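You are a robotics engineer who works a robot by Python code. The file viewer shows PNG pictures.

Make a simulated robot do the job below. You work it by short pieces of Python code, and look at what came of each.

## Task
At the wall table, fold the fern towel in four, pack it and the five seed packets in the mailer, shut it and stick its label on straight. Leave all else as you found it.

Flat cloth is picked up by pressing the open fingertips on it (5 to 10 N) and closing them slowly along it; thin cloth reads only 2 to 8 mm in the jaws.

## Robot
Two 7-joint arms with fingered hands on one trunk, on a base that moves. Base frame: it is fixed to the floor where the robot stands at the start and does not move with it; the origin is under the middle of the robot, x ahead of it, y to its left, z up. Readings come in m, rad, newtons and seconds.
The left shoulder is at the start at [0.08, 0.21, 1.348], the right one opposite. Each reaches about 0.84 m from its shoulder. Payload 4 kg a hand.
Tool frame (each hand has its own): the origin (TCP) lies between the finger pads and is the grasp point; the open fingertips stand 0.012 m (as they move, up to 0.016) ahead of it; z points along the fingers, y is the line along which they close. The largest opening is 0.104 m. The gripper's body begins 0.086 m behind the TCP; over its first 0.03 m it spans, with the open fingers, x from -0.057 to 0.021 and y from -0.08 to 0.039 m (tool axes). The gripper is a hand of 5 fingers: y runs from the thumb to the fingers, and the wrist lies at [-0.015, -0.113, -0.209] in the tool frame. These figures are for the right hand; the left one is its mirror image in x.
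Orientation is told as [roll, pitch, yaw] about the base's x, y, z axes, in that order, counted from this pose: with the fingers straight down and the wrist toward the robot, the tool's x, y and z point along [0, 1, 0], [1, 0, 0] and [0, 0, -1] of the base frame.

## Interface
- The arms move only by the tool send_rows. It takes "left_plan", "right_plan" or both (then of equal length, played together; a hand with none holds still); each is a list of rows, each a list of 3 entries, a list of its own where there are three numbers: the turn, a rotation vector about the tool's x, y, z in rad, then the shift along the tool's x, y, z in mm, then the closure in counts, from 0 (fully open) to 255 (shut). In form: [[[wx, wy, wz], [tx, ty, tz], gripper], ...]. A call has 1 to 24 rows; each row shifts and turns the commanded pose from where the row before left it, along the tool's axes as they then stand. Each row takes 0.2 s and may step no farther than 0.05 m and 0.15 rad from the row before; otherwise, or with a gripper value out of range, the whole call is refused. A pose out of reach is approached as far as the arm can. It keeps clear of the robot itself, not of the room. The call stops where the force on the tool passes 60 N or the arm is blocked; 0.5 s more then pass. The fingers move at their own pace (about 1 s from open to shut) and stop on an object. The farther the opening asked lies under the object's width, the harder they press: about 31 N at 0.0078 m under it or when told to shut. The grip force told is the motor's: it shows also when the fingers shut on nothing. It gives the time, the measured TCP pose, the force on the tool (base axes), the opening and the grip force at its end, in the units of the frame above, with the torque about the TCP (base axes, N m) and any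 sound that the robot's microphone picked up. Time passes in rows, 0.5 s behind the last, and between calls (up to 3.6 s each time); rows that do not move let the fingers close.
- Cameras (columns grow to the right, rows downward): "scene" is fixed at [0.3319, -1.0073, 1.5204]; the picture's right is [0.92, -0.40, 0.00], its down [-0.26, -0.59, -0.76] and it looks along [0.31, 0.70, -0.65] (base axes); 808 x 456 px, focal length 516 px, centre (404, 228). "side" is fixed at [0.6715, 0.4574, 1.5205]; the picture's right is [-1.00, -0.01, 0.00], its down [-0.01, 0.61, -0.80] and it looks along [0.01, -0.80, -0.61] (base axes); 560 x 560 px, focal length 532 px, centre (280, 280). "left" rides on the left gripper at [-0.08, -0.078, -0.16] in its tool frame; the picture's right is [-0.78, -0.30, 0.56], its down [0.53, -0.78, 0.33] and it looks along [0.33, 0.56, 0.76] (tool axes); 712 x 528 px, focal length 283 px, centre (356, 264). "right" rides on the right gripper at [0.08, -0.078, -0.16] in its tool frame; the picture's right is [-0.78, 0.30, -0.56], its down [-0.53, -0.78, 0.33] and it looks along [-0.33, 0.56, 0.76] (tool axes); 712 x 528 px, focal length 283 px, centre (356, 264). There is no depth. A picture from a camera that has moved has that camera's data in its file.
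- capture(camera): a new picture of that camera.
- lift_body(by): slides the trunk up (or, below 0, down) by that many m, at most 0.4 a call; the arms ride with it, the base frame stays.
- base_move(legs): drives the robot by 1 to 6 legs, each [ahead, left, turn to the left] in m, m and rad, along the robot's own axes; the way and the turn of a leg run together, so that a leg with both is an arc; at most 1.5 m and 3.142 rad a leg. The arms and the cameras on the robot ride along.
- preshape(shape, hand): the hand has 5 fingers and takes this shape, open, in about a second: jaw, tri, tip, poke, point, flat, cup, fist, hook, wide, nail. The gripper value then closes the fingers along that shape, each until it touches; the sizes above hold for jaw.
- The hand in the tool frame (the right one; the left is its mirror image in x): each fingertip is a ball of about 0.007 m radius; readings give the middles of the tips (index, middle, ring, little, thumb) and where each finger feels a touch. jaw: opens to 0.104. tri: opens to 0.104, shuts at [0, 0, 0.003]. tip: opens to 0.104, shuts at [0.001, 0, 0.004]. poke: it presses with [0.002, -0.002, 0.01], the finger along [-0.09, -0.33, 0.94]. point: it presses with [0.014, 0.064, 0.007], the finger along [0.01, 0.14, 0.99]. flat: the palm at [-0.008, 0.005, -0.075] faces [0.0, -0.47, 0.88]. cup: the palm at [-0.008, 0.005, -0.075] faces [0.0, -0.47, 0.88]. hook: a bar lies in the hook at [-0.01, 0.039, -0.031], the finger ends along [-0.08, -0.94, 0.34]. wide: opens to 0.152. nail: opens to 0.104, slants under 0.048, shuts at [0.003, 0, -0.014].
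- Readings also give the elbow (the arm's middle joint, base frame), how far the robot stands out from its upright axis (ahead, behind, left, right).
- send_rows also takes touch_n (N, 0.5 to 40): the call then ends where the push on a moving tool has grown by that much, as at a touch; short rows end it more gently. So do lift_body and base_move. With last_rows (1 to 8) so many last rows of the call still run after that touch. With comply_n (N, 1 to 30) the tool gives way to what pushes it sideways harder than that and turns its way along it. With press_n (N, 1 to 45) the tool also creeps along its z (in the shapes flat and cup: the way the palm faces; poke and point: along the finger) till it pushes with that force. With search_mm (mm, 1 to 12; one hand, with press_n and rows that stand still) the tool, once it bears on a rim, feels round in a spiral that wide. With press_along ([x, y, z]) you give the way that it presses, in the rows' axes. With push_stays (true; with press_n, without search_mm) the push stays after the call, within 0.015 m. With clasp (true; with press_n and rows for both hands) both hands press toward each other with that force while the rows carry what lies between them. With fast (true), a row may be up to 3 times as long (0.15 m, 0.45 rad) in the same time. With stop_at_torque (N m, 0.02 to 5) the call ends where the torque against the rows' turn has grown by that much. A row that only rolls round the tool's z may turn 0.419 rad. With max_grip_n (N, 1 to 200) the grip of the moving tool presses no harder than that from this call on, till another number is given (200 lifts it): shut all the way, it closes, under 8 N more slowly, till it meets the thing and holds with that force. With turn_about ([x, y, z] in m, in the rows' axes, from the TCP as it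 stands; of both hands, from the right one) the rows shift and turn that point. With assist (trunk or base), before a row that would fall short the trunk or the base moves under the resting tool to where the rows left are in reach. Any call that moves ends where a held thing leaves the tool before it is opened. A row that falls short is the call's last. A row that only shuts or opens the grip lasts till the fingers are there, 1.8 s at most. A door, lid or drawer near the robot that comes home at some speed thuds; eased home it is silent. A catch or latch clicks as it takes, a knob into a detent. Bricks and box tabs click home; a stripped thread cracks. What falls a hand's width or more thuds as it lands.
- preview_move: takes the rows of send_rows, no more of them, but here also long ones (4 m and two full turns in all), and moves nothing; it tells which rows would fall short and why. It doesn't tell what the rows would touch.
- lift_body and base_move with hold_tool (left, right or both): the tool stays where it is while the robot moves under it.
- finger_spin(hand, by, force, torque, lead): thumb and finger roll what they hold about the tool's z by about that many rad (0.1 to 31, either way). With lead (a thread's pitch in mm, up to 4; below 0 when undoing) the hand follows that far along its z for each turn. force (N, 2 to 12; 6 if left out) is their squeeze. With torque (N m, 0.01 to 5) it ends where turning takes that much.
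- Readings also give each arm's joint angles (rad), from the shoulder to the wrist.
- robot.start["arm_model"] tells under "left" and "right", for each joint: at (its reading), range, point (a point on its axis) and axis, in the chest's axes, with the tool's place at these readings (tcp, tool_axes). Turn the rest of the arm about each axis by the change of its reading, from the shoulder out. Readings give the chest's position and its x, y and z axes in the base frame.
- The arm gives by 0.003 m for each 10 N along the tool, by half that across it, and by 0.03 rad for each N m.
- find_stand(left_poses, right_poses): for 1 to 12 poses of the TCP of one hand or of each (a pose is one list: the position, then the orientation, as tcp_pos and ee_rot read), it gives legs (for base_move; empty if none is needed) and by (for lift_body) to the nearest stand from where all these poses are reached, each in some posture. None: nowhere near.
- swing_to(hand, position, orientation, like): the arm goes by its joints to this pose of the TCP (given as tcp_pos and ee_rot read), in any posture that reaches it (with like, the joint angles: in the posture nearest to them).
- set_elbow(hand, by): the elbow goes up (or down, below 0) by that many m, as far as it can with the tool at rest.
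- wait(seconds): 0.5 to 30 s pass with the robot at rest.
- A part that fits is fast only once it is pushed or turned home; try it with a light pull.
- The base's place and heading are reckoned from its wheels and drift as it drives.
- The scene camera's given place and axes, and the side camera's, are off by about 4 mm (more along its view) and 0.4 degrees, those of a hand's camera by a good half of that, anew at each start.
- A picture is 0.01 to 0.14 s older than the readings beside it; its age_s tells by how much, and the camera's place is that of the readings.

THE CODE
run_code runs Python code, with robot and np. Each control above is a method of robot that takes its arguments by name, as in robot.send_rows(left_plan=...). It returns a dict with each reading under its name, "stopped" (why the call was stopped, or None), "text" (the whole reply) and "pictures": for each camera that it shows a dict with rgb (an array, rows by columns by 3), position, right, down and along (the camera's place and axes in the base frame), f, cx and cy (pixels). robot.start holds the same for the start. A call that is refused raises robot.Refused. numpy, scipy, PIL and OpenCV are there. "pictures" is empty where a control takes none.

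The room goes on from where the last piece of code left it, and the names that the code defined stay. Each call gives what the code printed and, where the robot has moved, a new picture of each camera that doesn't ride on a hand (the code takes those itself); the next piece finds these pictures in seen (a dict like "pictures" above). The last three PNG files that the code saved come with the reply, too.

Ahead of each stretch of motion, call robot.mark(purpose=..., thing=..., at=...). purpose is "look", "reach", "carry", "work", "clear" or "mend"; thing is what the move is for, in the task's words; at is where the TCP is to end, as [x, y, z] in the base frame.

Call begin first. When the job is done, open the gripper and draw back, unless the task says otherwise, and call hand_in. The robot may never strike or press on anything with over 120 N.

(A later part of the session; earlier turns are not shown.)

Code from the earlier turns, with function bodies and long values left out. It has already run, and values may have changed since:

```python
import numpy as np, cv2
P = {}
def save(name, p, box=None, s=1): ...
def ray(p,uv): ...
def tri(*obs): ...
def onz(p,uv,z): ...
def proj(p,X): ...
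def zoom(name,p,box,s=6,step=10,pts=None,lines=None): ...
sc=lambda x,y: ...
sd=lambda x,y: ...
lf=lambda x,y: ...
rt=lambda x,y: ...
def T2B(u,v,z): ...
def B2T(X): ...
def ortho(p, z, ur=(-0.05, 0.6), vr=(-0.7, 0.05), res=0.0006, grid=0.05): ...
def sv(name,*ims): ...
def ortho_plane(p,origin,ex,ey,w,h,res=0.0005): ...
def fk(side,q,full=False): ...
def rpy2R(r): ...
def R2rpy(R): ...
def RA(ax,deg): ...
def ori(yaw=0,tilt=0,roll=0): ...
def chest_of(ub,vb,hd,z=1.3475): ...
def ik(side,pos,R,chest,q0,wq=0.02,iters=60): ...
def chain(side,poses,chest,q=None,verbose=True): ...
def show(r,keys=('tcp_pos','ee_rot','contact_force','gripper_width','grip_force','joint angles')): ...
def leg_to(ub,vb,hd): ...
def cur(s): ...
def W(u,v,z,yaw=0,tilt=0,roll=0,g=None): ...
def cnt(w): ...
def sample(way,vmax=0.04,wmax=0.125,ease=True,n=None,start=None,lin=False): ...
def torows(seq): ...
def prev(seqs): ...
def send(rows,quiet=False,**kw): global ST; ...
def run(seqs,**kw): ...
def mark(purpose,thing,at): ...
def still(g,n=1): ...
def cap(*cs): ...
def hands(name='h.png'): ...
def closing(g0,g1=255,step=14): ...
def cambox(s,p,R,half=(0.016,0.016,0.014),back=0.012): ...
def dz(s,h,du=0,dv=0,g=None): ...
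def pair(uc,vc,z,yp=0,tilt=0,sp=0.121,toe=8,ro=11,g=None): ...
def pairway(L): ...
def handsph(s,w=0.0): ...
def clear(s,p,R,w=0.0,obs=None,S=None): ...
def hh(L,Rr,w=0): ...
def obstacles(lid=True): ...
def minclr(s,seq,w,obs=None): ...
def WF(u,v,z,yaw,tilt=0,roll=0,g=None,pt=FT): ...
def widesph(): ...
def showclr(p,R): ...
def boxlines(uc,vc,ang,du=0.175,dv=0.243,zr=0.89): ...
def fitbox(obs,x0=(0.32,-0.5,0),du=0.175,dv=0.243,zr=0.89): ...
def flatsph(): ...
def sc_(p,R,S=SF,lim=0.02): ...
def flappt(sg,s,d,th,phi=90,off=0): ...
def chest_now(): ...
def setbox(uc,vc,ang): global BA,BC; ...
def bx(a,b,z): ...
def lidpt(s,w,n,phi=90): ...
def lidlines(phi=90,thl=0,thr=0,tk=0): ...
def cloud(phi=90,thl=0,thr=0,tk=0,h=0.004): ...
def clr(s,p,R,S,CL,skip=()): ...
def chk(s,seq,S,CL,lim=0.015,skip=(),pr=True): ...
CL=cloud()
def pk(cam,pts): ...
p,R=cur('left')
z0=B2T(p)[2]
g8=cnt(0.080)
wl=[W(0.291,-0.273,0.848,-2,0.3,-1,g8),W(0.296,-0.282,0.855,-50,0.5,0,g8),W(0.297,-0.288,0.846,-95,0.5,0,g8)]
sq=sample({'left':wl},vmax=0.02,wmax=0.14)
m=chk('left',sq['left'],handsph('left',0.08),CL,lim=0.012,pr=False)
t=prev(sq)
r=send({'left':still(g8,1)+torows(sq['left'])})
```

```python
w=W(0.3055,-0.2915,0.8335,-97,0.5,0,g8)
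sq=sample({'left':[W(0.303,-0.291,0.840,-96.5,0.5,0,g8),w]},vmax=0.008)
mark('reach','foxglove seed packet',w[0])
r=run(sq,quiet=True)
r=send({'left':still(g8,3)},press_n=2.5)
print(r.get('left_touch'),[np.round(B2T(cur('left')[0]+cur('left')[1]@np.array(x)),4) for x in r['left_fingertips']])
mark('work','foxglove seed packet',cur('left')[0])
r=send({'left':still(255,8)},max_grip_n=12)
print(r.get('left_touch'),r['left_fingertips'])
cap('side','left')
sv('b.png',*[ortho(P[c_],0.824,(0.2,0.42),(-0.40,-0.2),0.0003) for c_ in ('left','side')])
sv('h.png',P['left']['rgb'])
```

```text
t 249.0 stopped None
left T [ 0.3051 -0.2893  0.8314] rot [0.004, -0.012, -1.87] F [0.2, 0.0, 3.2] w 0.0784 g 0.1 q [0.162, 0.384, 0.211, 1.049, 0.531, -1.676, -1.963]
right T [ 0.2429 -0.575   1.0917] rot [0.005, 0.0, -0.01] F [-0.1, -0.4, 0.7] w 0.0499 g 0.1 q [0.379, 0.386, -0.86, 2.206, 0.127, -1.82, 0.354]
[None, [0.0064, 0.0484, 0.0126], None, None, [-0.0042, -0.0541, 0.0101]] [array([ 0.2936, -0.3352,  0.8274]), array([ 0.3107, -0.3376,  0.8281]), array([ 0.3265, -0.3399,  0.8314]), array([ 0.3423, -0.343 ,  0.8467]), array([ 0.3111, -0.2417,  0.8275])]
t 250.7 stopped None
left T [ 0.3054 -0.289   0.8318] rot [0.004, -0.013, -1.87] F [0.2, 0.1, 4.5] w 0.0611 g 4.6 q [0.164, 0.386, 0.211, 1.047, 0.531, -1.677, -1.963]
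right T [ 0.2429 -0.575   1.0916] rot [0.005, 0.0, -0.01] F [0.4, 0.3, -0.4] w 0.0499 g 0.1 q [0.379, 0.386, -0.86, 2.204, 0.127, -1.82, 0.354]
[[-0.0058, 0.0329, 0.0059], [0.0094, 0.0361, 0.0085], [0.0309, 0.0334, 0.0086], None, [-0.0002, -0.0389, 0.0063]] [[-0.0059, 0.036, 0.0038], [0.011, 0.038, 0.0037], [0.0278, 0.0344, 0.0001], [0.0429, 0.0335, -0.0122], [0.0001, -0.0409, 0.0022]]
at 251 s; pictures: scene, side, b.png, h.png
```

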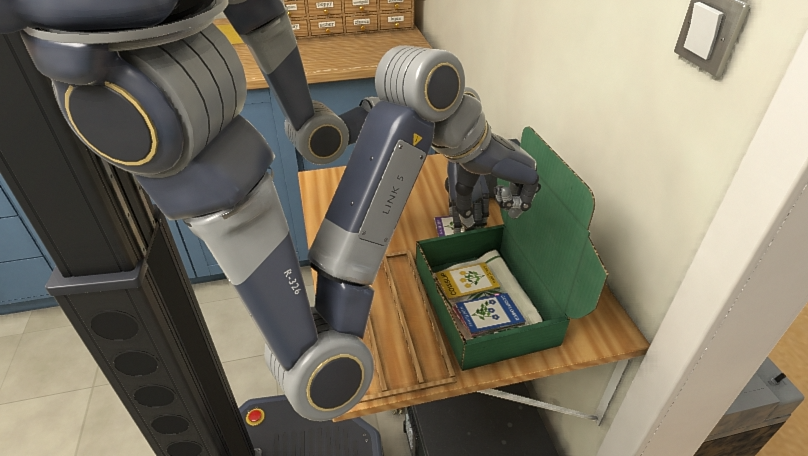

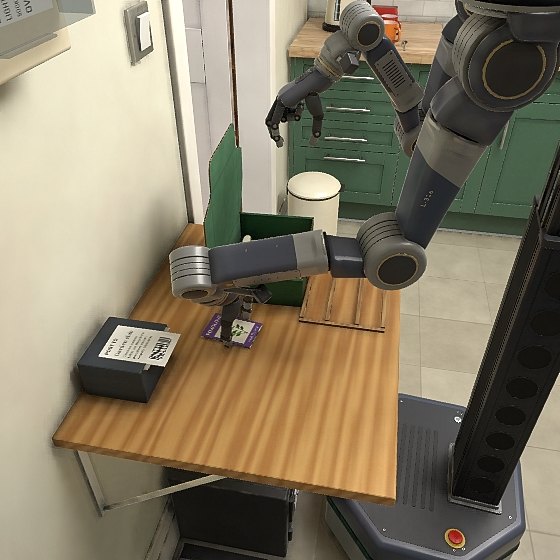

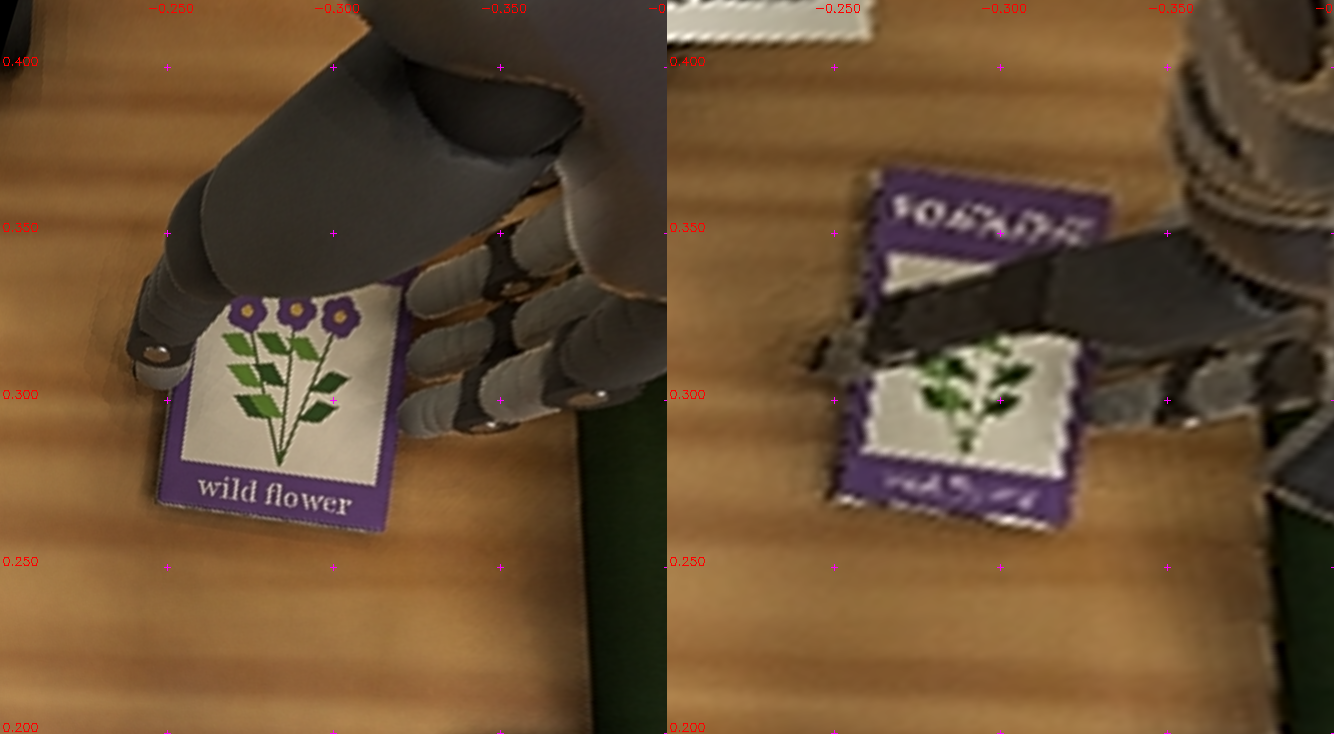

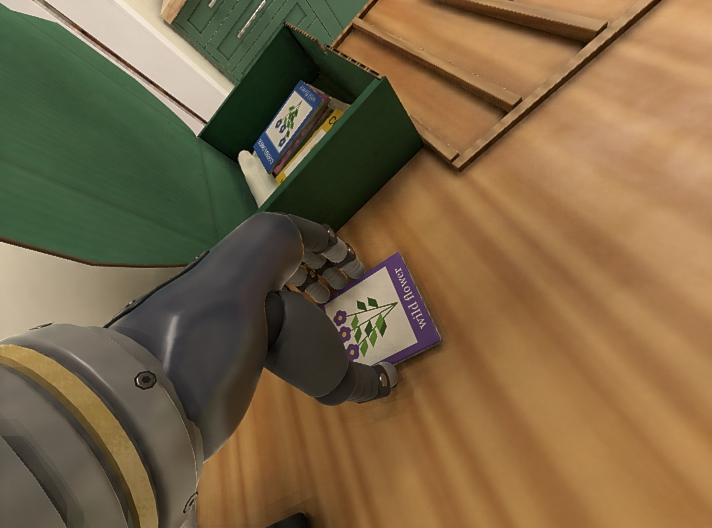

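```python
r=send({'left':still(255,8)})
print(r.get('left_touch'),r['left_fingertips'])
cap('side','left')
sv('a.png',zoom(None,P['left'],(290,220,460,420),5))
```

```text
t 252.4 stopped None
left T [ 0.3054 -0.289   0.8318] rot [0.004, -0.013, -1.87] F [0.2, 1.3, 4.8] w 0.0611 g 5.2 q [0.162, 0.386, 0.211, 1.047, 0.531, -1.677, -1.963]
right T [ 0.2429 -0.575   1.0916] rot [0.005, 0.0, -0.01] F [0.3, -0.5, -0.2] w 0.0499 g 0.1 q [0.379, 0.386, -0.86, 2.204, 0.127, -1.82, 0.354]
[[-0.0056, 0.0333, 0.0077], [0.0098, 0.0355, 0.0089], [0.0312, 0.0342, 0.008], None, [0.0004, -0.0382, 0.0075]] [[-0.0059, 0.036, 0.0038], [0.011, 0.038, 0.0037], [0.0278, 0.0344, 0.0001], [0.0429, 0.0335, -0.0122], [0.0001, -0.0409, 0.0022]]
at 252 s; pictures: scene, side, a.png
```

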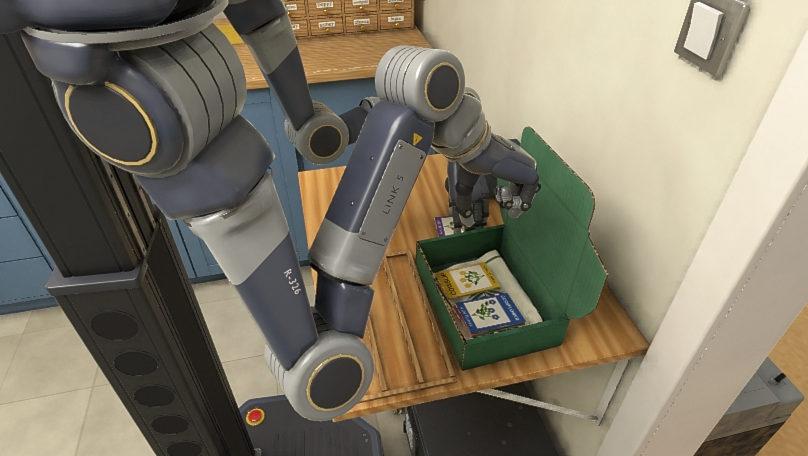

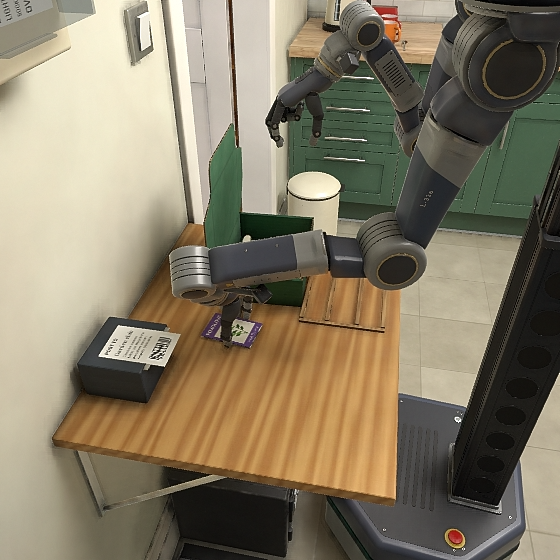

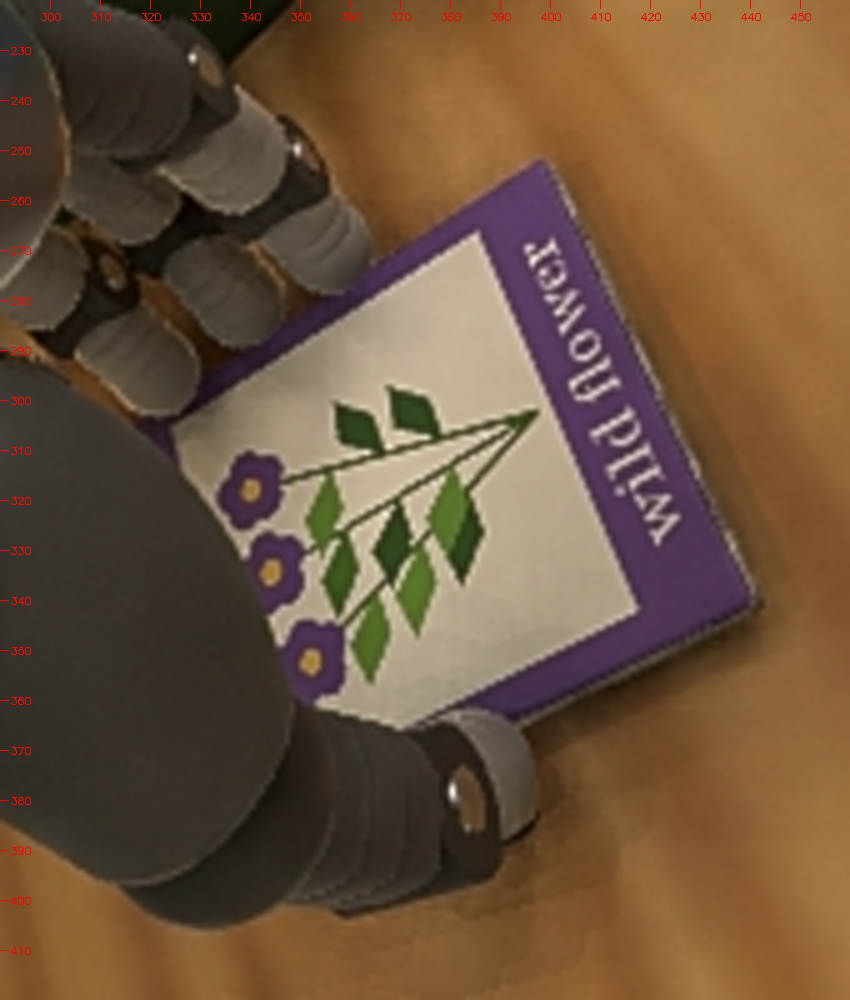

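```python
r=send({'left':[[[0,0,0],[0,0,-0.5],255] for _ in range(5)]+still(255,3)})
print(r.get('left_touch'),r['left_fingertips'])
cap('side','left')
sv('a.png',zoom(None,P['left'],(290,220,460,420),5))
```

```text
t 254.5 stopped None
left T [ 0.3058 -0.289   0.8357] rot [0.006, -0.011, -1.869] F [0.5, 1.1, 6.4] w 0.0515 g 12.1 q [0.162, 0.384, 0.209, 1.063, 0.531, -1.684, -1.957]
right T [ 0.2429 -0.575   1.0916] rot [0.005, 0.0, -0.01] F [-0.2, -0.8, 0.5] w 0.0499 g 0.1 q [0.379, 0.386, -0.86, 2.204, 0.127, -1.82, 0.354]
[[-0.0092, 0.0324, 0.0109], [0.0145, 0.0335, 0.0105], None, None, [0.0036, -0.034, 0.0115]] [[-0.0056, 0.0319, 0.0046], [0.0104, 0.0351, 0.0032], [0.0279, 0.0286, 0.0009], [0.0428, 0.0304, -0.0121], [0.0004, -0.0339, 0.0029]]
at 254 s; pictures: scene, side, a.png
```

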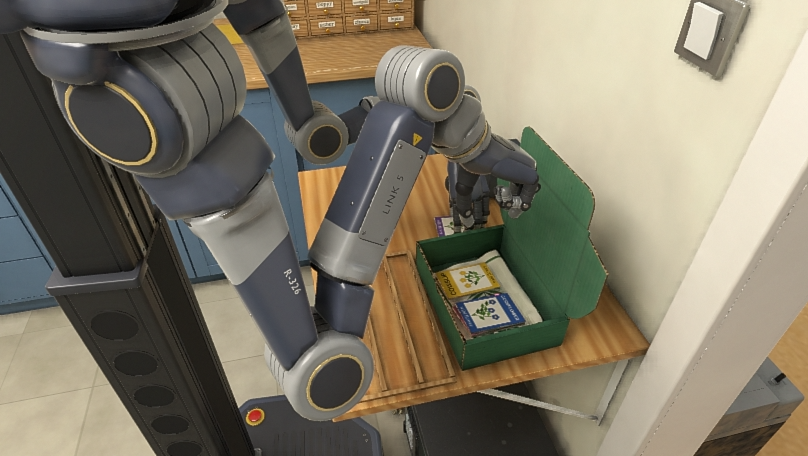

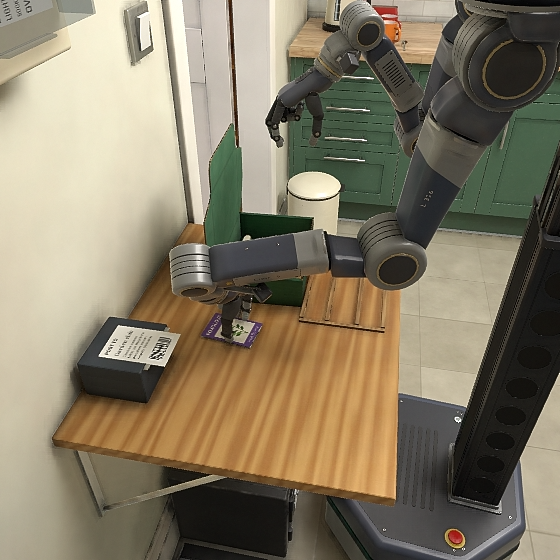

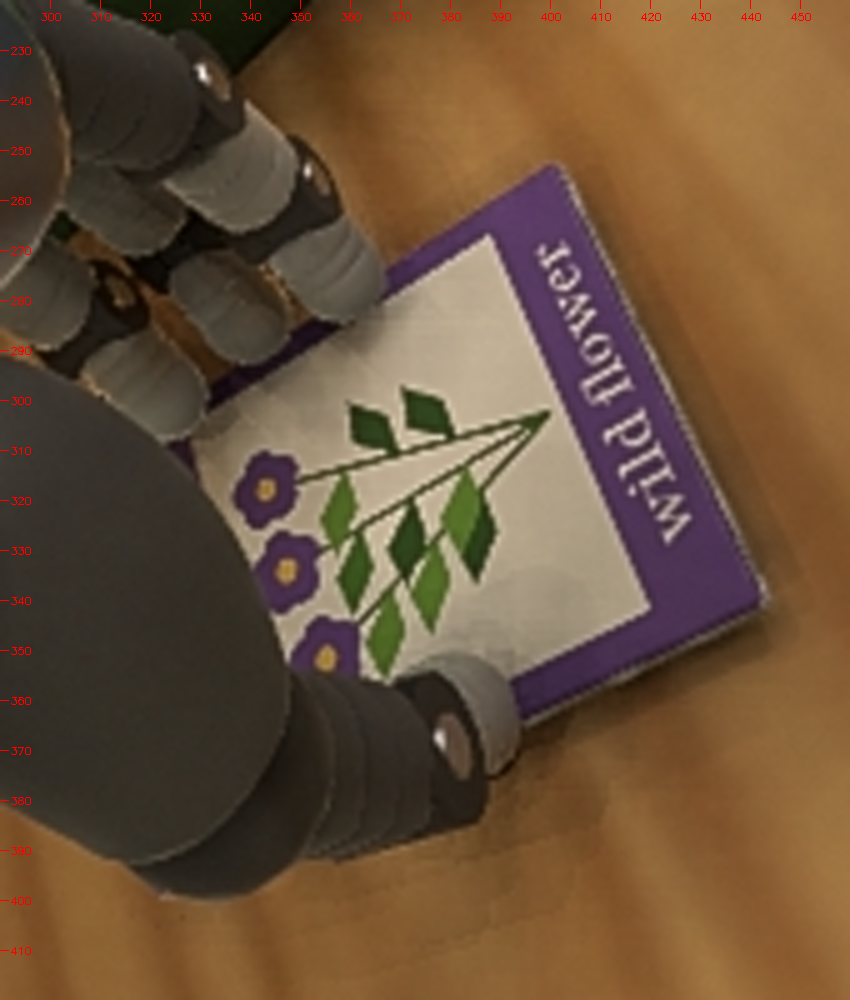

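```python
p,R=cur('left'); a=B2T(p)
mark('carry','foxglove seed packet',T2B(0.272,-0.452,0.852))
r=send({'left':[[[0,0,0],[0,0,-d],255] for d in (3,6,10,12)]})
print(r.get('left_touch'),r['left_fingertips'])
cap('side','left','right')
sv('a.png',zoom(None,P['left'],(290,220,460,420),4),zoom(None,P['side'],(180,270,290,370),8))
sv('b.png',ortho(P['right'],0.835,(0.18,0.40),(-0.64,-0.36),0.0003))
```

```text
t 255.7 stopped None
left T [ 0.3041 -0.2904  0.8634] rot [0.004, -0.013, -1.869] F [0.1, 0.7, -0.6] w 0.0511 g 12.1 q [0.157, 0.38, 0.209, 1.162, 0.543, -1.766, -1.901]
right T [ 0.2432 -0.5749  1.0916] rot [0.005, 0.0, -0.01] F [0.2, -0.7, -0.4] w 0.0499 g 0.0 q [0.379, 0.386, -0.86, 2.206, 0.127, -1.822, 0.354]
[[-0.009, 0.0338, 0.0108], [0.0153, 0.035, 0.01], None, None, [0.0057, -0.0346, 0.0115]] [[-0.0056, 0.0319, 0.0046], [0.0108, 0.036, 0.0045], [0.0274, 0.0268, -0.0011], [0.0428, 0.0304, -0.0121], [-0.0001, -0.0325, 0.0033]]
at 256 s; pictures: scene, side, a.png, b.png
```

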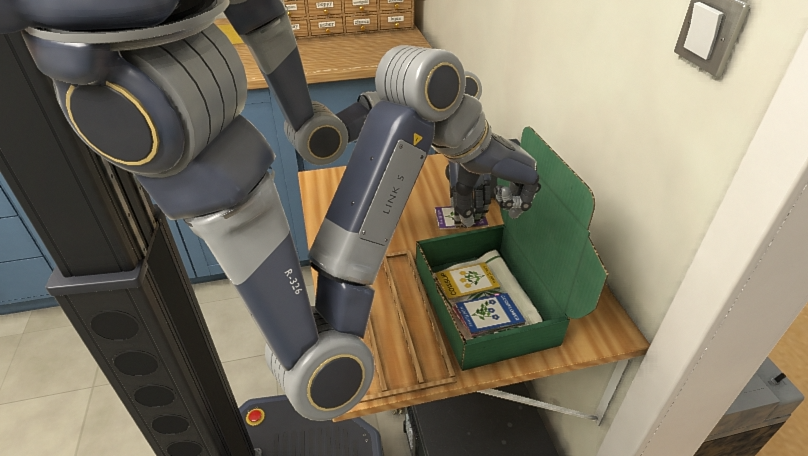

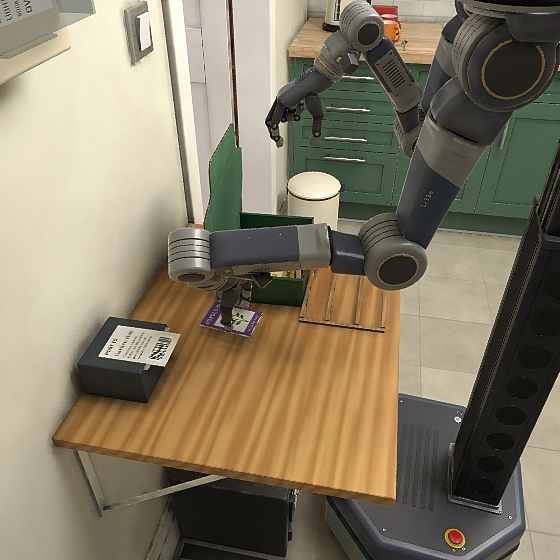

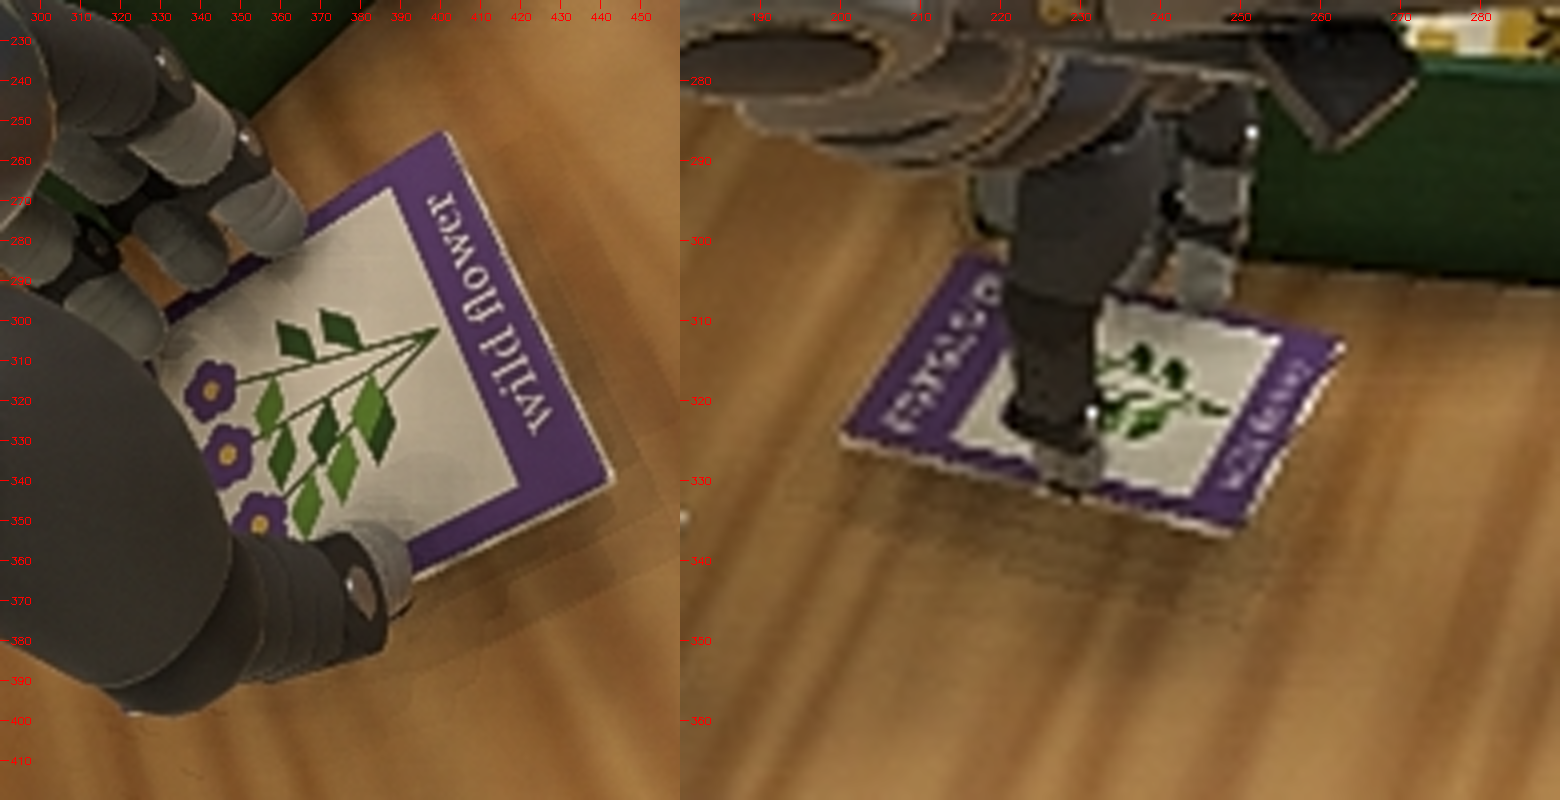

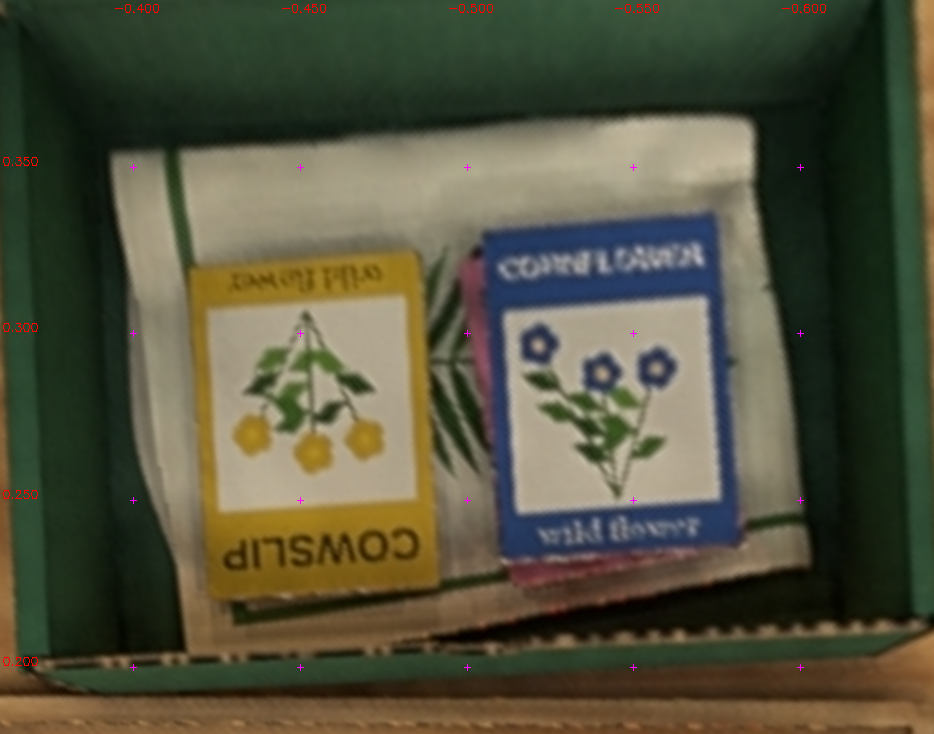

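```python
wl=[W(0.290,-0.315,0.912,-94,0.5,0,255),W(0.275,-0.385,0.926,-89,0.5,0,255),W(0.271,-0.448,0.914,-86.5,0.5,0,255),W(0.271,-0.456,0.885,-86.5,0.5,0,255),W(0.271,-0.456,0.854,-86.5,0.5,0,255)]
sq=sample({'left':wl},vmax=0.022)
SP=np.vstack([handsph('left',0.052)]+[[[x,y,0.013,0.002]] for x in np.linspace(-0.042,0.058,6) for y in np.linspace(-0.035,0.035,5)])
m=chk('left',sq['left'],SP,CL,lim=0.012); t=prev(sq); print(m,[hh(x[:2],cur('right'),0.06) for x in sq['left']])
assert m>0.003 and t.startswith('every row')
r=run(sq)
print(r.get('left_touch'),r['left_fingertips'])
cap('side','left','right')
sv('h.png',P['left']['rgb'],P['right']['rgb'])
```

```text
[ 0.304 -0.29   0.863] {}
[ 0.302 -0.293  0.874] {}
[ 0.297 -0.3    0.894] {}
[ 0.292 -0.31   0.908] {}
[ 0.288 -0.321  0.915] {}
[ 0.283 -0.338  0.92 ] {}
[ 0.279 -0.357  0.924] {}
[ 0.276 -0.377  0.926] {}
[ 0.274 -0.397  0.926] {}
[ 0.272 -0.419  0.923] {}
[ 0.271 -0.438  0.919] {}
[ 0.271 -0.449  0.913] {}
[ 0.271 -0.455  0.894] {}
[ 0.271 -0.456  0.875] {}
[ 0.271 -0.456  0.861] {}
[ 0.271 -0.456  0.854] {'sides': (0.01, 22)}
preview 15 rows: every row is in reach
0.01 [0.272, 0.264, 0.248, 0.232, 0.219, 0.201, 0.182, 0.164, 0.148, 0.132, 0.121, 0.118, 0.13, 0.139, 0.146, 0.15]
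t 259.1 stopped None
left T [ 0.2707 -0.455   0.8539] rot [-0.004, -0.001, -1.7] F [0.0, 0.7, 1.4] w 0.0511 g 12.7 q [-0.215, 0.201, 0.07, 1.344, 0.62, -1.382, -1.354]
right T [ 0.2431 -0.5753  1.0915] rot [0.005, 0.0, -0.01] F [0.8, 0.3, 0.5] w 0.0499 g 0.0 q [0.379, 0.386, -0.86, 2.204, 0.127, -1.82, 0.354]
[[-0.0084, 0.0342, 0.0111], [0.0158, 0.0349, 0.0109], None, None, [0.0052, -0.0346, 0.0105]] [[-0.0056, 0.0319, 0.0046], [0.0108, 0.036, 0.0045], [0.0274, 0.0268, -0.0011], [0.0428, 0.0304, -0.0121], [-0.0001, -0.0325, 0.0033]]
at 259 s; pictures: scene, side, h.png
```

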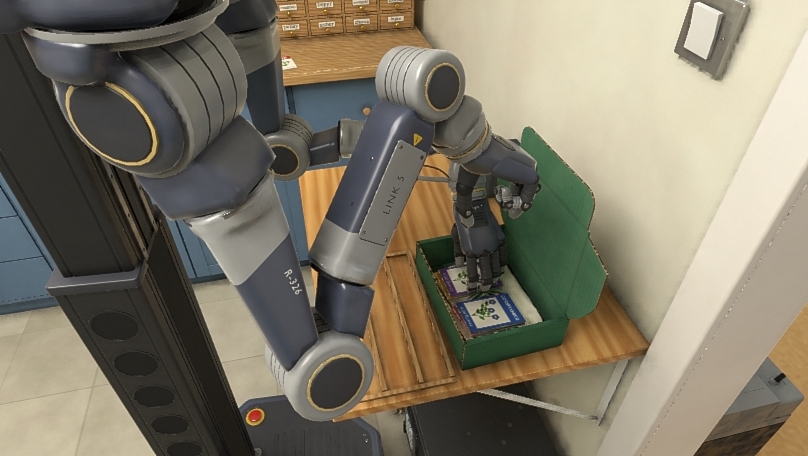

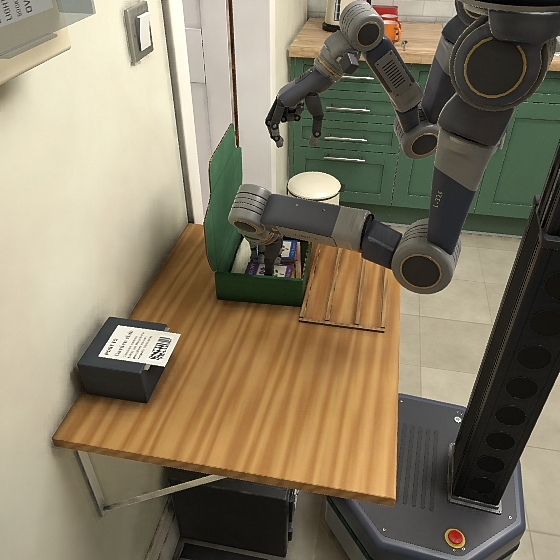

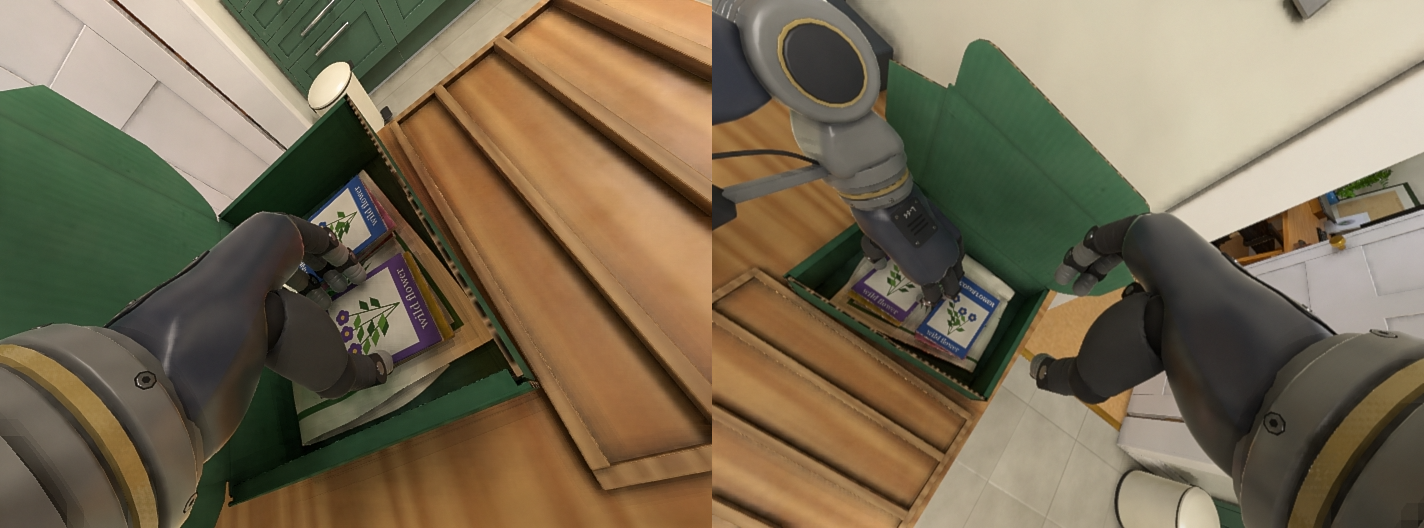

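```python
mark('clear','foxglove seed packet',T2B(0.271,-0.452,0.92))
g6=cnt(0.062)
r=send({'left':[[[0,0,0],[0,0,1.5],255],[[0,0,0],[0,0,0],g6]]})
print(r.get('left_touch'))
ANG=3
def tuckpose(th,d=0.036,w=-0.02,phi=90,tilt=None,g=None,off=0):
    a=np.radians(th); q=lidpt(0.169+d*np.cos(a)+off*np.sin(a),w,d*np.sin(a)-off*np.cos(a),phi)
    return W(*q,ANG,(th+90-phi) if tilt is None else tilt,0,g)
def dustpose(sg,th,d=0.04,s=0.10,rho=50,thh=None,g=None,phi=90):
    q=flappt(sg,s,d,th,phi); return W(*q,ANG+sg*(th if thh is None else thh),0,-sg*rho,g)
g5=cnt(0.05)
wl=[W(0.271,-0.454,0.90,-86,0,0,g6),W(0.272,-0.42,0.945,-78,0,-8,g6),W(0.30,-0.33,0.985,-40,0,-30,g5),dustpose(1,8,0.095,g=g5)]
wr=[W(0.26,-0.57,1.11,9,2,0,g5),W(0.30,-0.55,1.14,7,5,0,g5),tuckpose(6,0.088,tilt=8,g=g5),tuckpose(3,0.04,tilt=8,g=g5)]
sq=sample({'left':wl,'right':wr},vmax=0.04)
print(chk('left',sq['left'],None,CL)); print(chk('right',sq['right'],None,CL,skip=())); t=prev(sq)
print([hh(a[:2],b[:2],0.06) for a,b in zip(sq['left'],sq['right'])])
sq2=sample({'right':[tuckpose(a) for a in (10,25,40,55,70,85,97)]},start={'right':wr[-1][:2]})
t2=prev({'right':sq['right']+sq2['right'][1:]})
print([hh(wl[-1][:2],b[:2],0.03) for b in sq2['right']])
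```

```text
t 260.1 stopped None
left T [ 0.2712 -0.4554  0.853 ] rot [-0.004, -0.001, -1.7] F [-0.4, 0.5, 0.2] w 0.0624 g 0.1 q [-0.215, 0.204, 0.07, 1.337, 0.62, -1.379, -1.358]
right T [ 0.2431 -0.5753  1.0915] rot [0.005, 0.0, -0.01] F [0.1, 1.2, -0.2] w 0.0499 g 0.1 q [0.379, 0.386, -0.86, 2.204, 0.127, -1.82, 0.354]
None
[ 0.271 -0.455  0.853] {'sides': (0.008, 22)}
[ 0.271 -0.455  0.872] {'sides': (0.011, 21)}
[ 0.271 -0.453  0.905] {}
[ 0.272 -0.433  0.934] {}
[ 0.272 -0.414  0.949] {}
[ 0.275 -0.398  0.959] {}
[ 0.278 -0.382  0.967] {'dl': (0.012, 19)}
[ 0.282 -0.368  0.974] {'lid': (0.012, 17), 'dl': (0.005, 19)}
[ 0.287 -0.355  0.979] {'dl': (-0.0, 19)}
[ 0.292 -0.343  0.983] {'dl': (-0.005, 17)}
[ 0.298 -0.334  0.985] {'dl': (-0.001, 12)}
[ 0.302 -0.327  0.985] {'dl': (-0.002, 12)}
[ 0.308 -0.32   0.985] {'dl': (-0.005, 7)}
[ 0.313 -0.313  0.986] {'dl': (0.001, 2)}
[ 0.319 -0.307  0.986] {'dl': (0.004, 1)}
[ 0.325 -0.302  0.986] {'dl': (0.008, 1)}
[ 0.331 -0.297  0.986] {'dl': (0.012, 0)}
[ 0.338 -0.294  0.986] {}
[ 0.345 -0.291  0.986] {}
[ 0.35  -0.29   0.986] {}
[ 0.352 -0.29   0.986] {}
-0.005
[ 0.243 -0.575  1.092] {}
[ 0.248 -0.574  1.098] {}
[ 0.263 -0.569  1.113] {}
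[ 0.287 -0.557  1.134] {}
[ 0.306 -0.547  1.14 ] {}
[ 0.32  -0.54   1.141] {}
[ 0.333 -0.532  1.142] {}
[ 0.345 -0.526  1.142] {}
[ 0.355 -0.521  1.142] {}
[ 0.362 -0.517  1.142] {}
[ 0.367 -0.515  1.143] {}
[ 0.369 -0.514  1.142] {}
[ 0.37  -0.514  1.141] {}
[ 0.372 -0.514  1.137] {}
[ 0.373 -0.514  1.133] {}
[ 0.374 -0.514  1.127] {}
[ 0.374 -0.514  1.12 ] {}
[ 0.375 -0.514  1.113] {}
[ 0.375 -0.514  1.104] {}
[ 0.375 -0.514  1.098] {}
[ 0.375 -0.514  1.095] {}
0.02
preview 20 rows: every row is in reach
[0.15, 0.142, 0.132, 0.142, 0.145, 0.145, 0.149, 0.155, 0.163, 0.166, 0.17, 0.175, 0.18, 0.185, 0.188, 0.191, 0.193, 0.192, 0.19, 0.187, 0.185]
preview 36 rows: every row is in reach
[0.185, 0.181, 0.179, 0.178, 0.178, 0.181, 0.185, 0.191, 0.198, 0.207, 0.208, 0.204, 0.199, 0.194, 0.19, 0.187, 0.186]
at 260 s; pictures: scene, side
```

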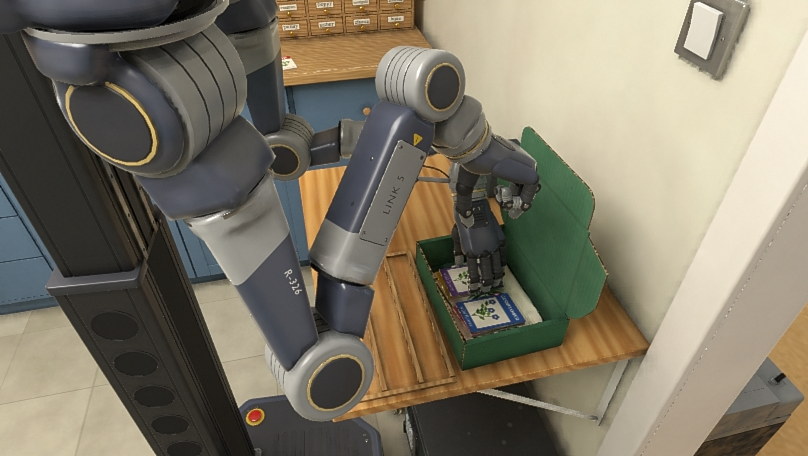

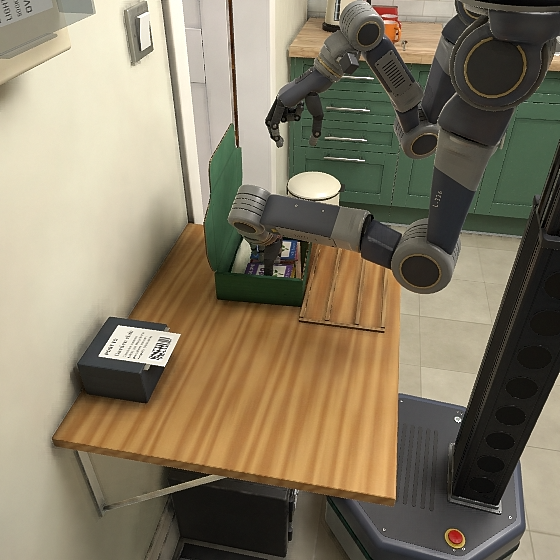

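```python
wl=[W(0.271,-0.454,0.90,-86,0,0,g6),W(0.262,-0.41,0.945,-76,0,-8,g6),W(0.285,-0.305,0.985,-35,0,-30,g5),dustpose(1,8,0.10,g=g5)]
sq=sample({'left':wl,'right':wr},vmax=0.04,wmax=0.135)
ml=chk('left',sq['left'][1:],None,CL,pr=False); mr=chk('right',sq['right'],None,CL,pr=False); t=prev(sq); print(ml,mr,min(hh(a[:2],b[:2],0.06) for a,b in zip(sq['left'],sq['right'])))
assert ml>0.008 and mr>0.008 and t.startswith('every row')
mark('reach','mailer lid',wr[-1][0])
r=run(sq)
cap('side','left','right','scene')
L0=boxlines(BC[0],BC[1],3,du=0.173,dv=0.24,zr=0.888)+lidlines()
sv('h.png',zoom(None,P['left'],(0,0,712,528),1,lines=L0,step=0),zoom(None,P['right'],(0,0,712,528),1,lines=L0,step=0))
sv('b.png',zoom(None,P['scene'],(380,90,630,390),3,lines=L0,step=20),zoom(None,P['side'],(160,90,340,315),4,lines=L0,step=20))
```

```text
preview 19 rows: every row is in reach
0.012 0.02 0.133
t 264.5 stopped None
left T [ 0.3529 -0.2836  0.9845] rot [-0.873, -0.001, 0.014] F [0.8, 0.5, 0.2] w 0.0509 g 0.0 q [0.038, 0.035, 0.492, 1.674, 0.906, -1.201, -0.063]
right T [ 0.3761 -0.5126  1.0964] rot [-0.002, -0.14, -0.131] F [-0.5, 0.3, -0.1] w 0.0499 g 0.2 q [0.093, 0.681, -0.806, 1.738, 0.044, -1.555, 0.639]
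at 265 s; pictures: scene, side, h.png, b.png
```

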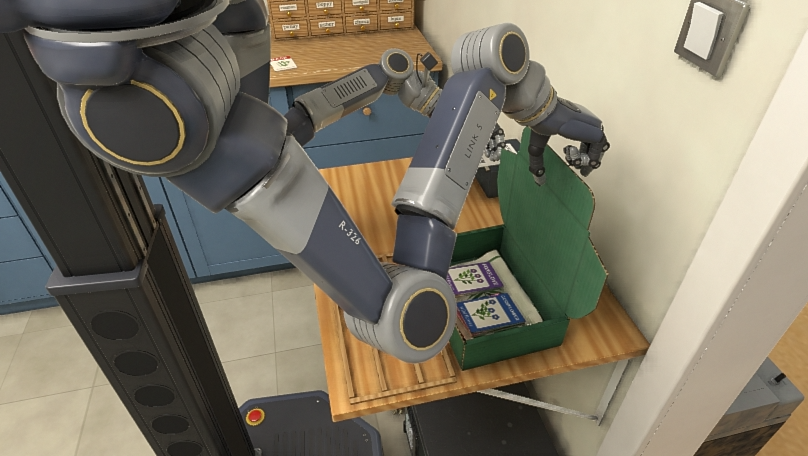

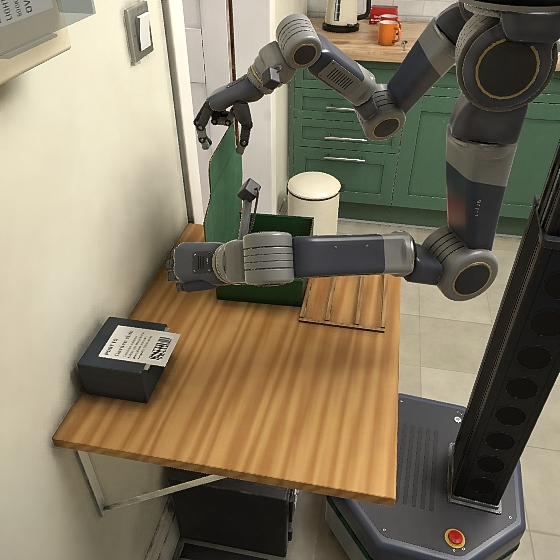

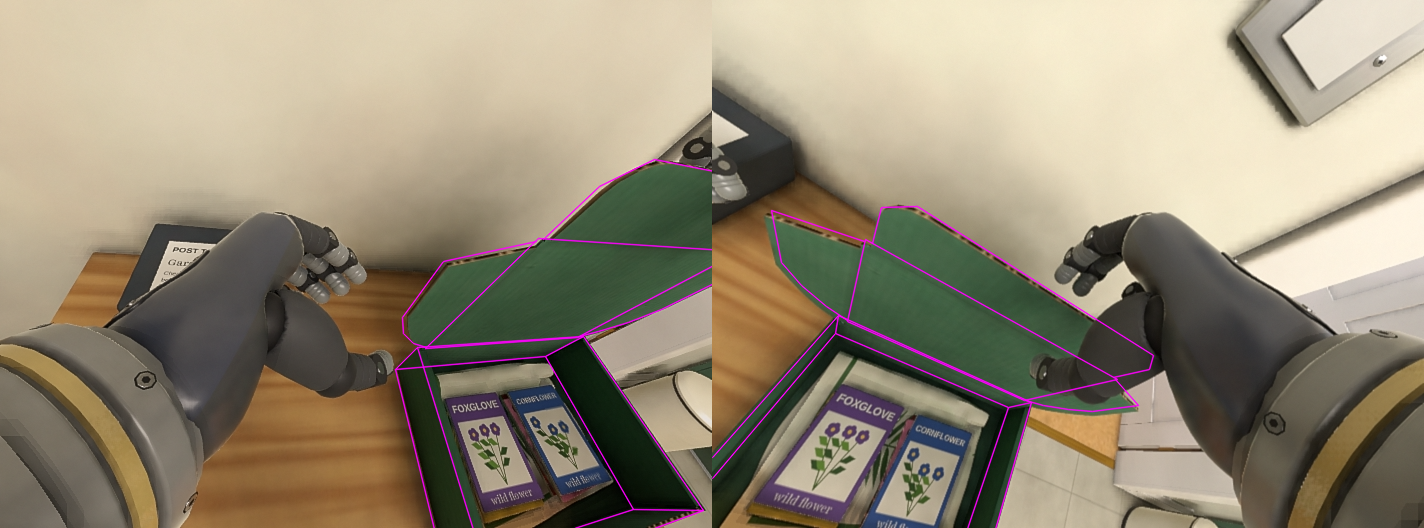

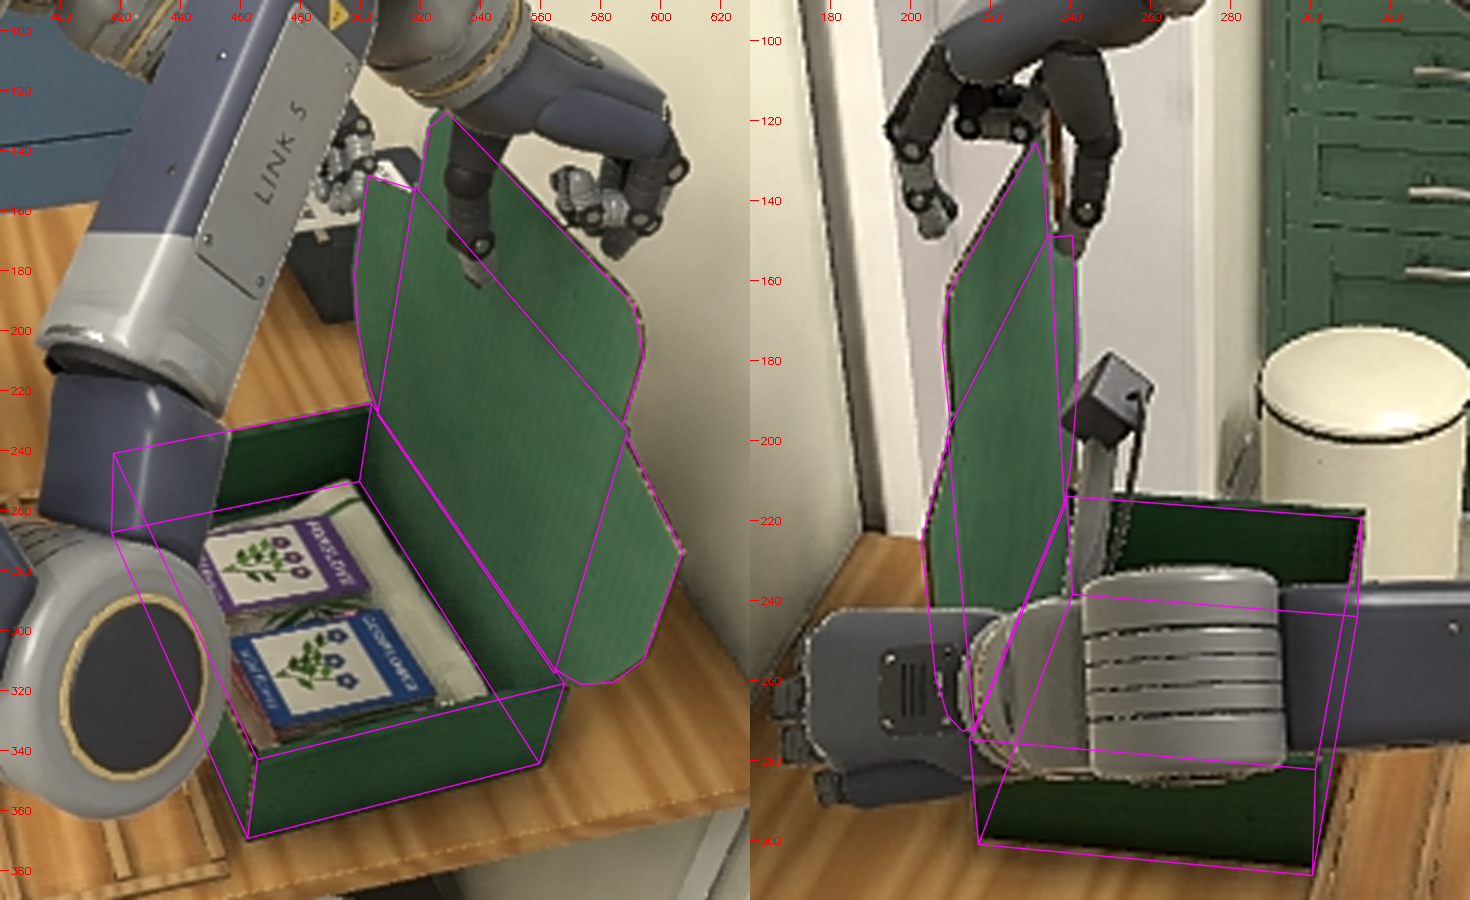

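```python
mark('work','mailer tuck flap',tuckpose(97)[0])
w0=tuckpose(8,0.038,g=255)
sq=sample({'right':[w0]},n=3,ease=False)
sq['right']=[sq['right'][0]]+[(a,b,255) for a,b,_ in sq['right'][1:]]
r=send({'right':torows(sq['right'])+still(255,2)},max_grip_n=20)
print(r.get('right_touch'),r['right_torque'])
sq=sample({'right':[tuckpose(a,0.038,g=255) for a in (20,35,50)]},wmax=0.11)
r=run(sq); print(r.get('right_touch'),r['right_torque'])
cap('side','left','right','scene')
L0=boxlines(BC[0],BC[1],3,du=0.173,dv=0.24,zr=0.888)+lidlines(tk=50)
sv('h.png',zoom(None,P['left'],(0,0,712,528),1,lines=L0,step=0),zoom(None,P['right'],(0,0,712,528),1,lines=L0,step=0))
sv('b.png',zoom(None,P['scene'],(380,90,630,390),3,lines=L0,step=20),zoom(None,P['side'],(160,90,340,315),4,lines=L0,step=20))
```

```text
t 266.0 stopped None
left T [ 0.3528 -0.2835  0.9845] rot [-0.873, -0.001, 0.014] F [-0.1, 0.2, -0.4] w 0.0509 g 0.1 q [0.04, 0.035, 0.492, 1.674, 0.906, -1.203, -0.065]
right T [ 0.3718 -0.5147  1.0914] rot [-0.002, -0.14, -0.131] F [0.3, 0.0, -0.3] w 0.0125 g 0.0 q [0.106, 0.654, -0.815, 1.754, 0.031, -1.548, 0.634]
None [0.0, -0.04, 0.0]
t 268.5 stopped None
left T [ 0.3516 -0.284   0.9847] rot [-0.873, -0.001, 0.014] F [-0.9, 0.2, -0.5] w 0.0509 g 0.0 q [0.04, 0.038, 0.492, 1.669, 0.904, -1.203, -0.066]
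right T [ 0.3461 -0.5148  1.0854] rot [-0.001, -0.874, -0.127] F [-1.0, -0.5, 8.1] w 0.0002 g 20.2 q [0.464, -0.187, -0.997, 1.864, -1.152, -0.422, 0.969]
[[0.0076, 0.002, 0.0017], [-0.0105, 0.0024, 0.0034], None, None, [-0.0004, -0.0019, 0.0041]] [0.08, 0.2, 0.02]
at 269 s; pictures: scene, side, h.png, b.png
```

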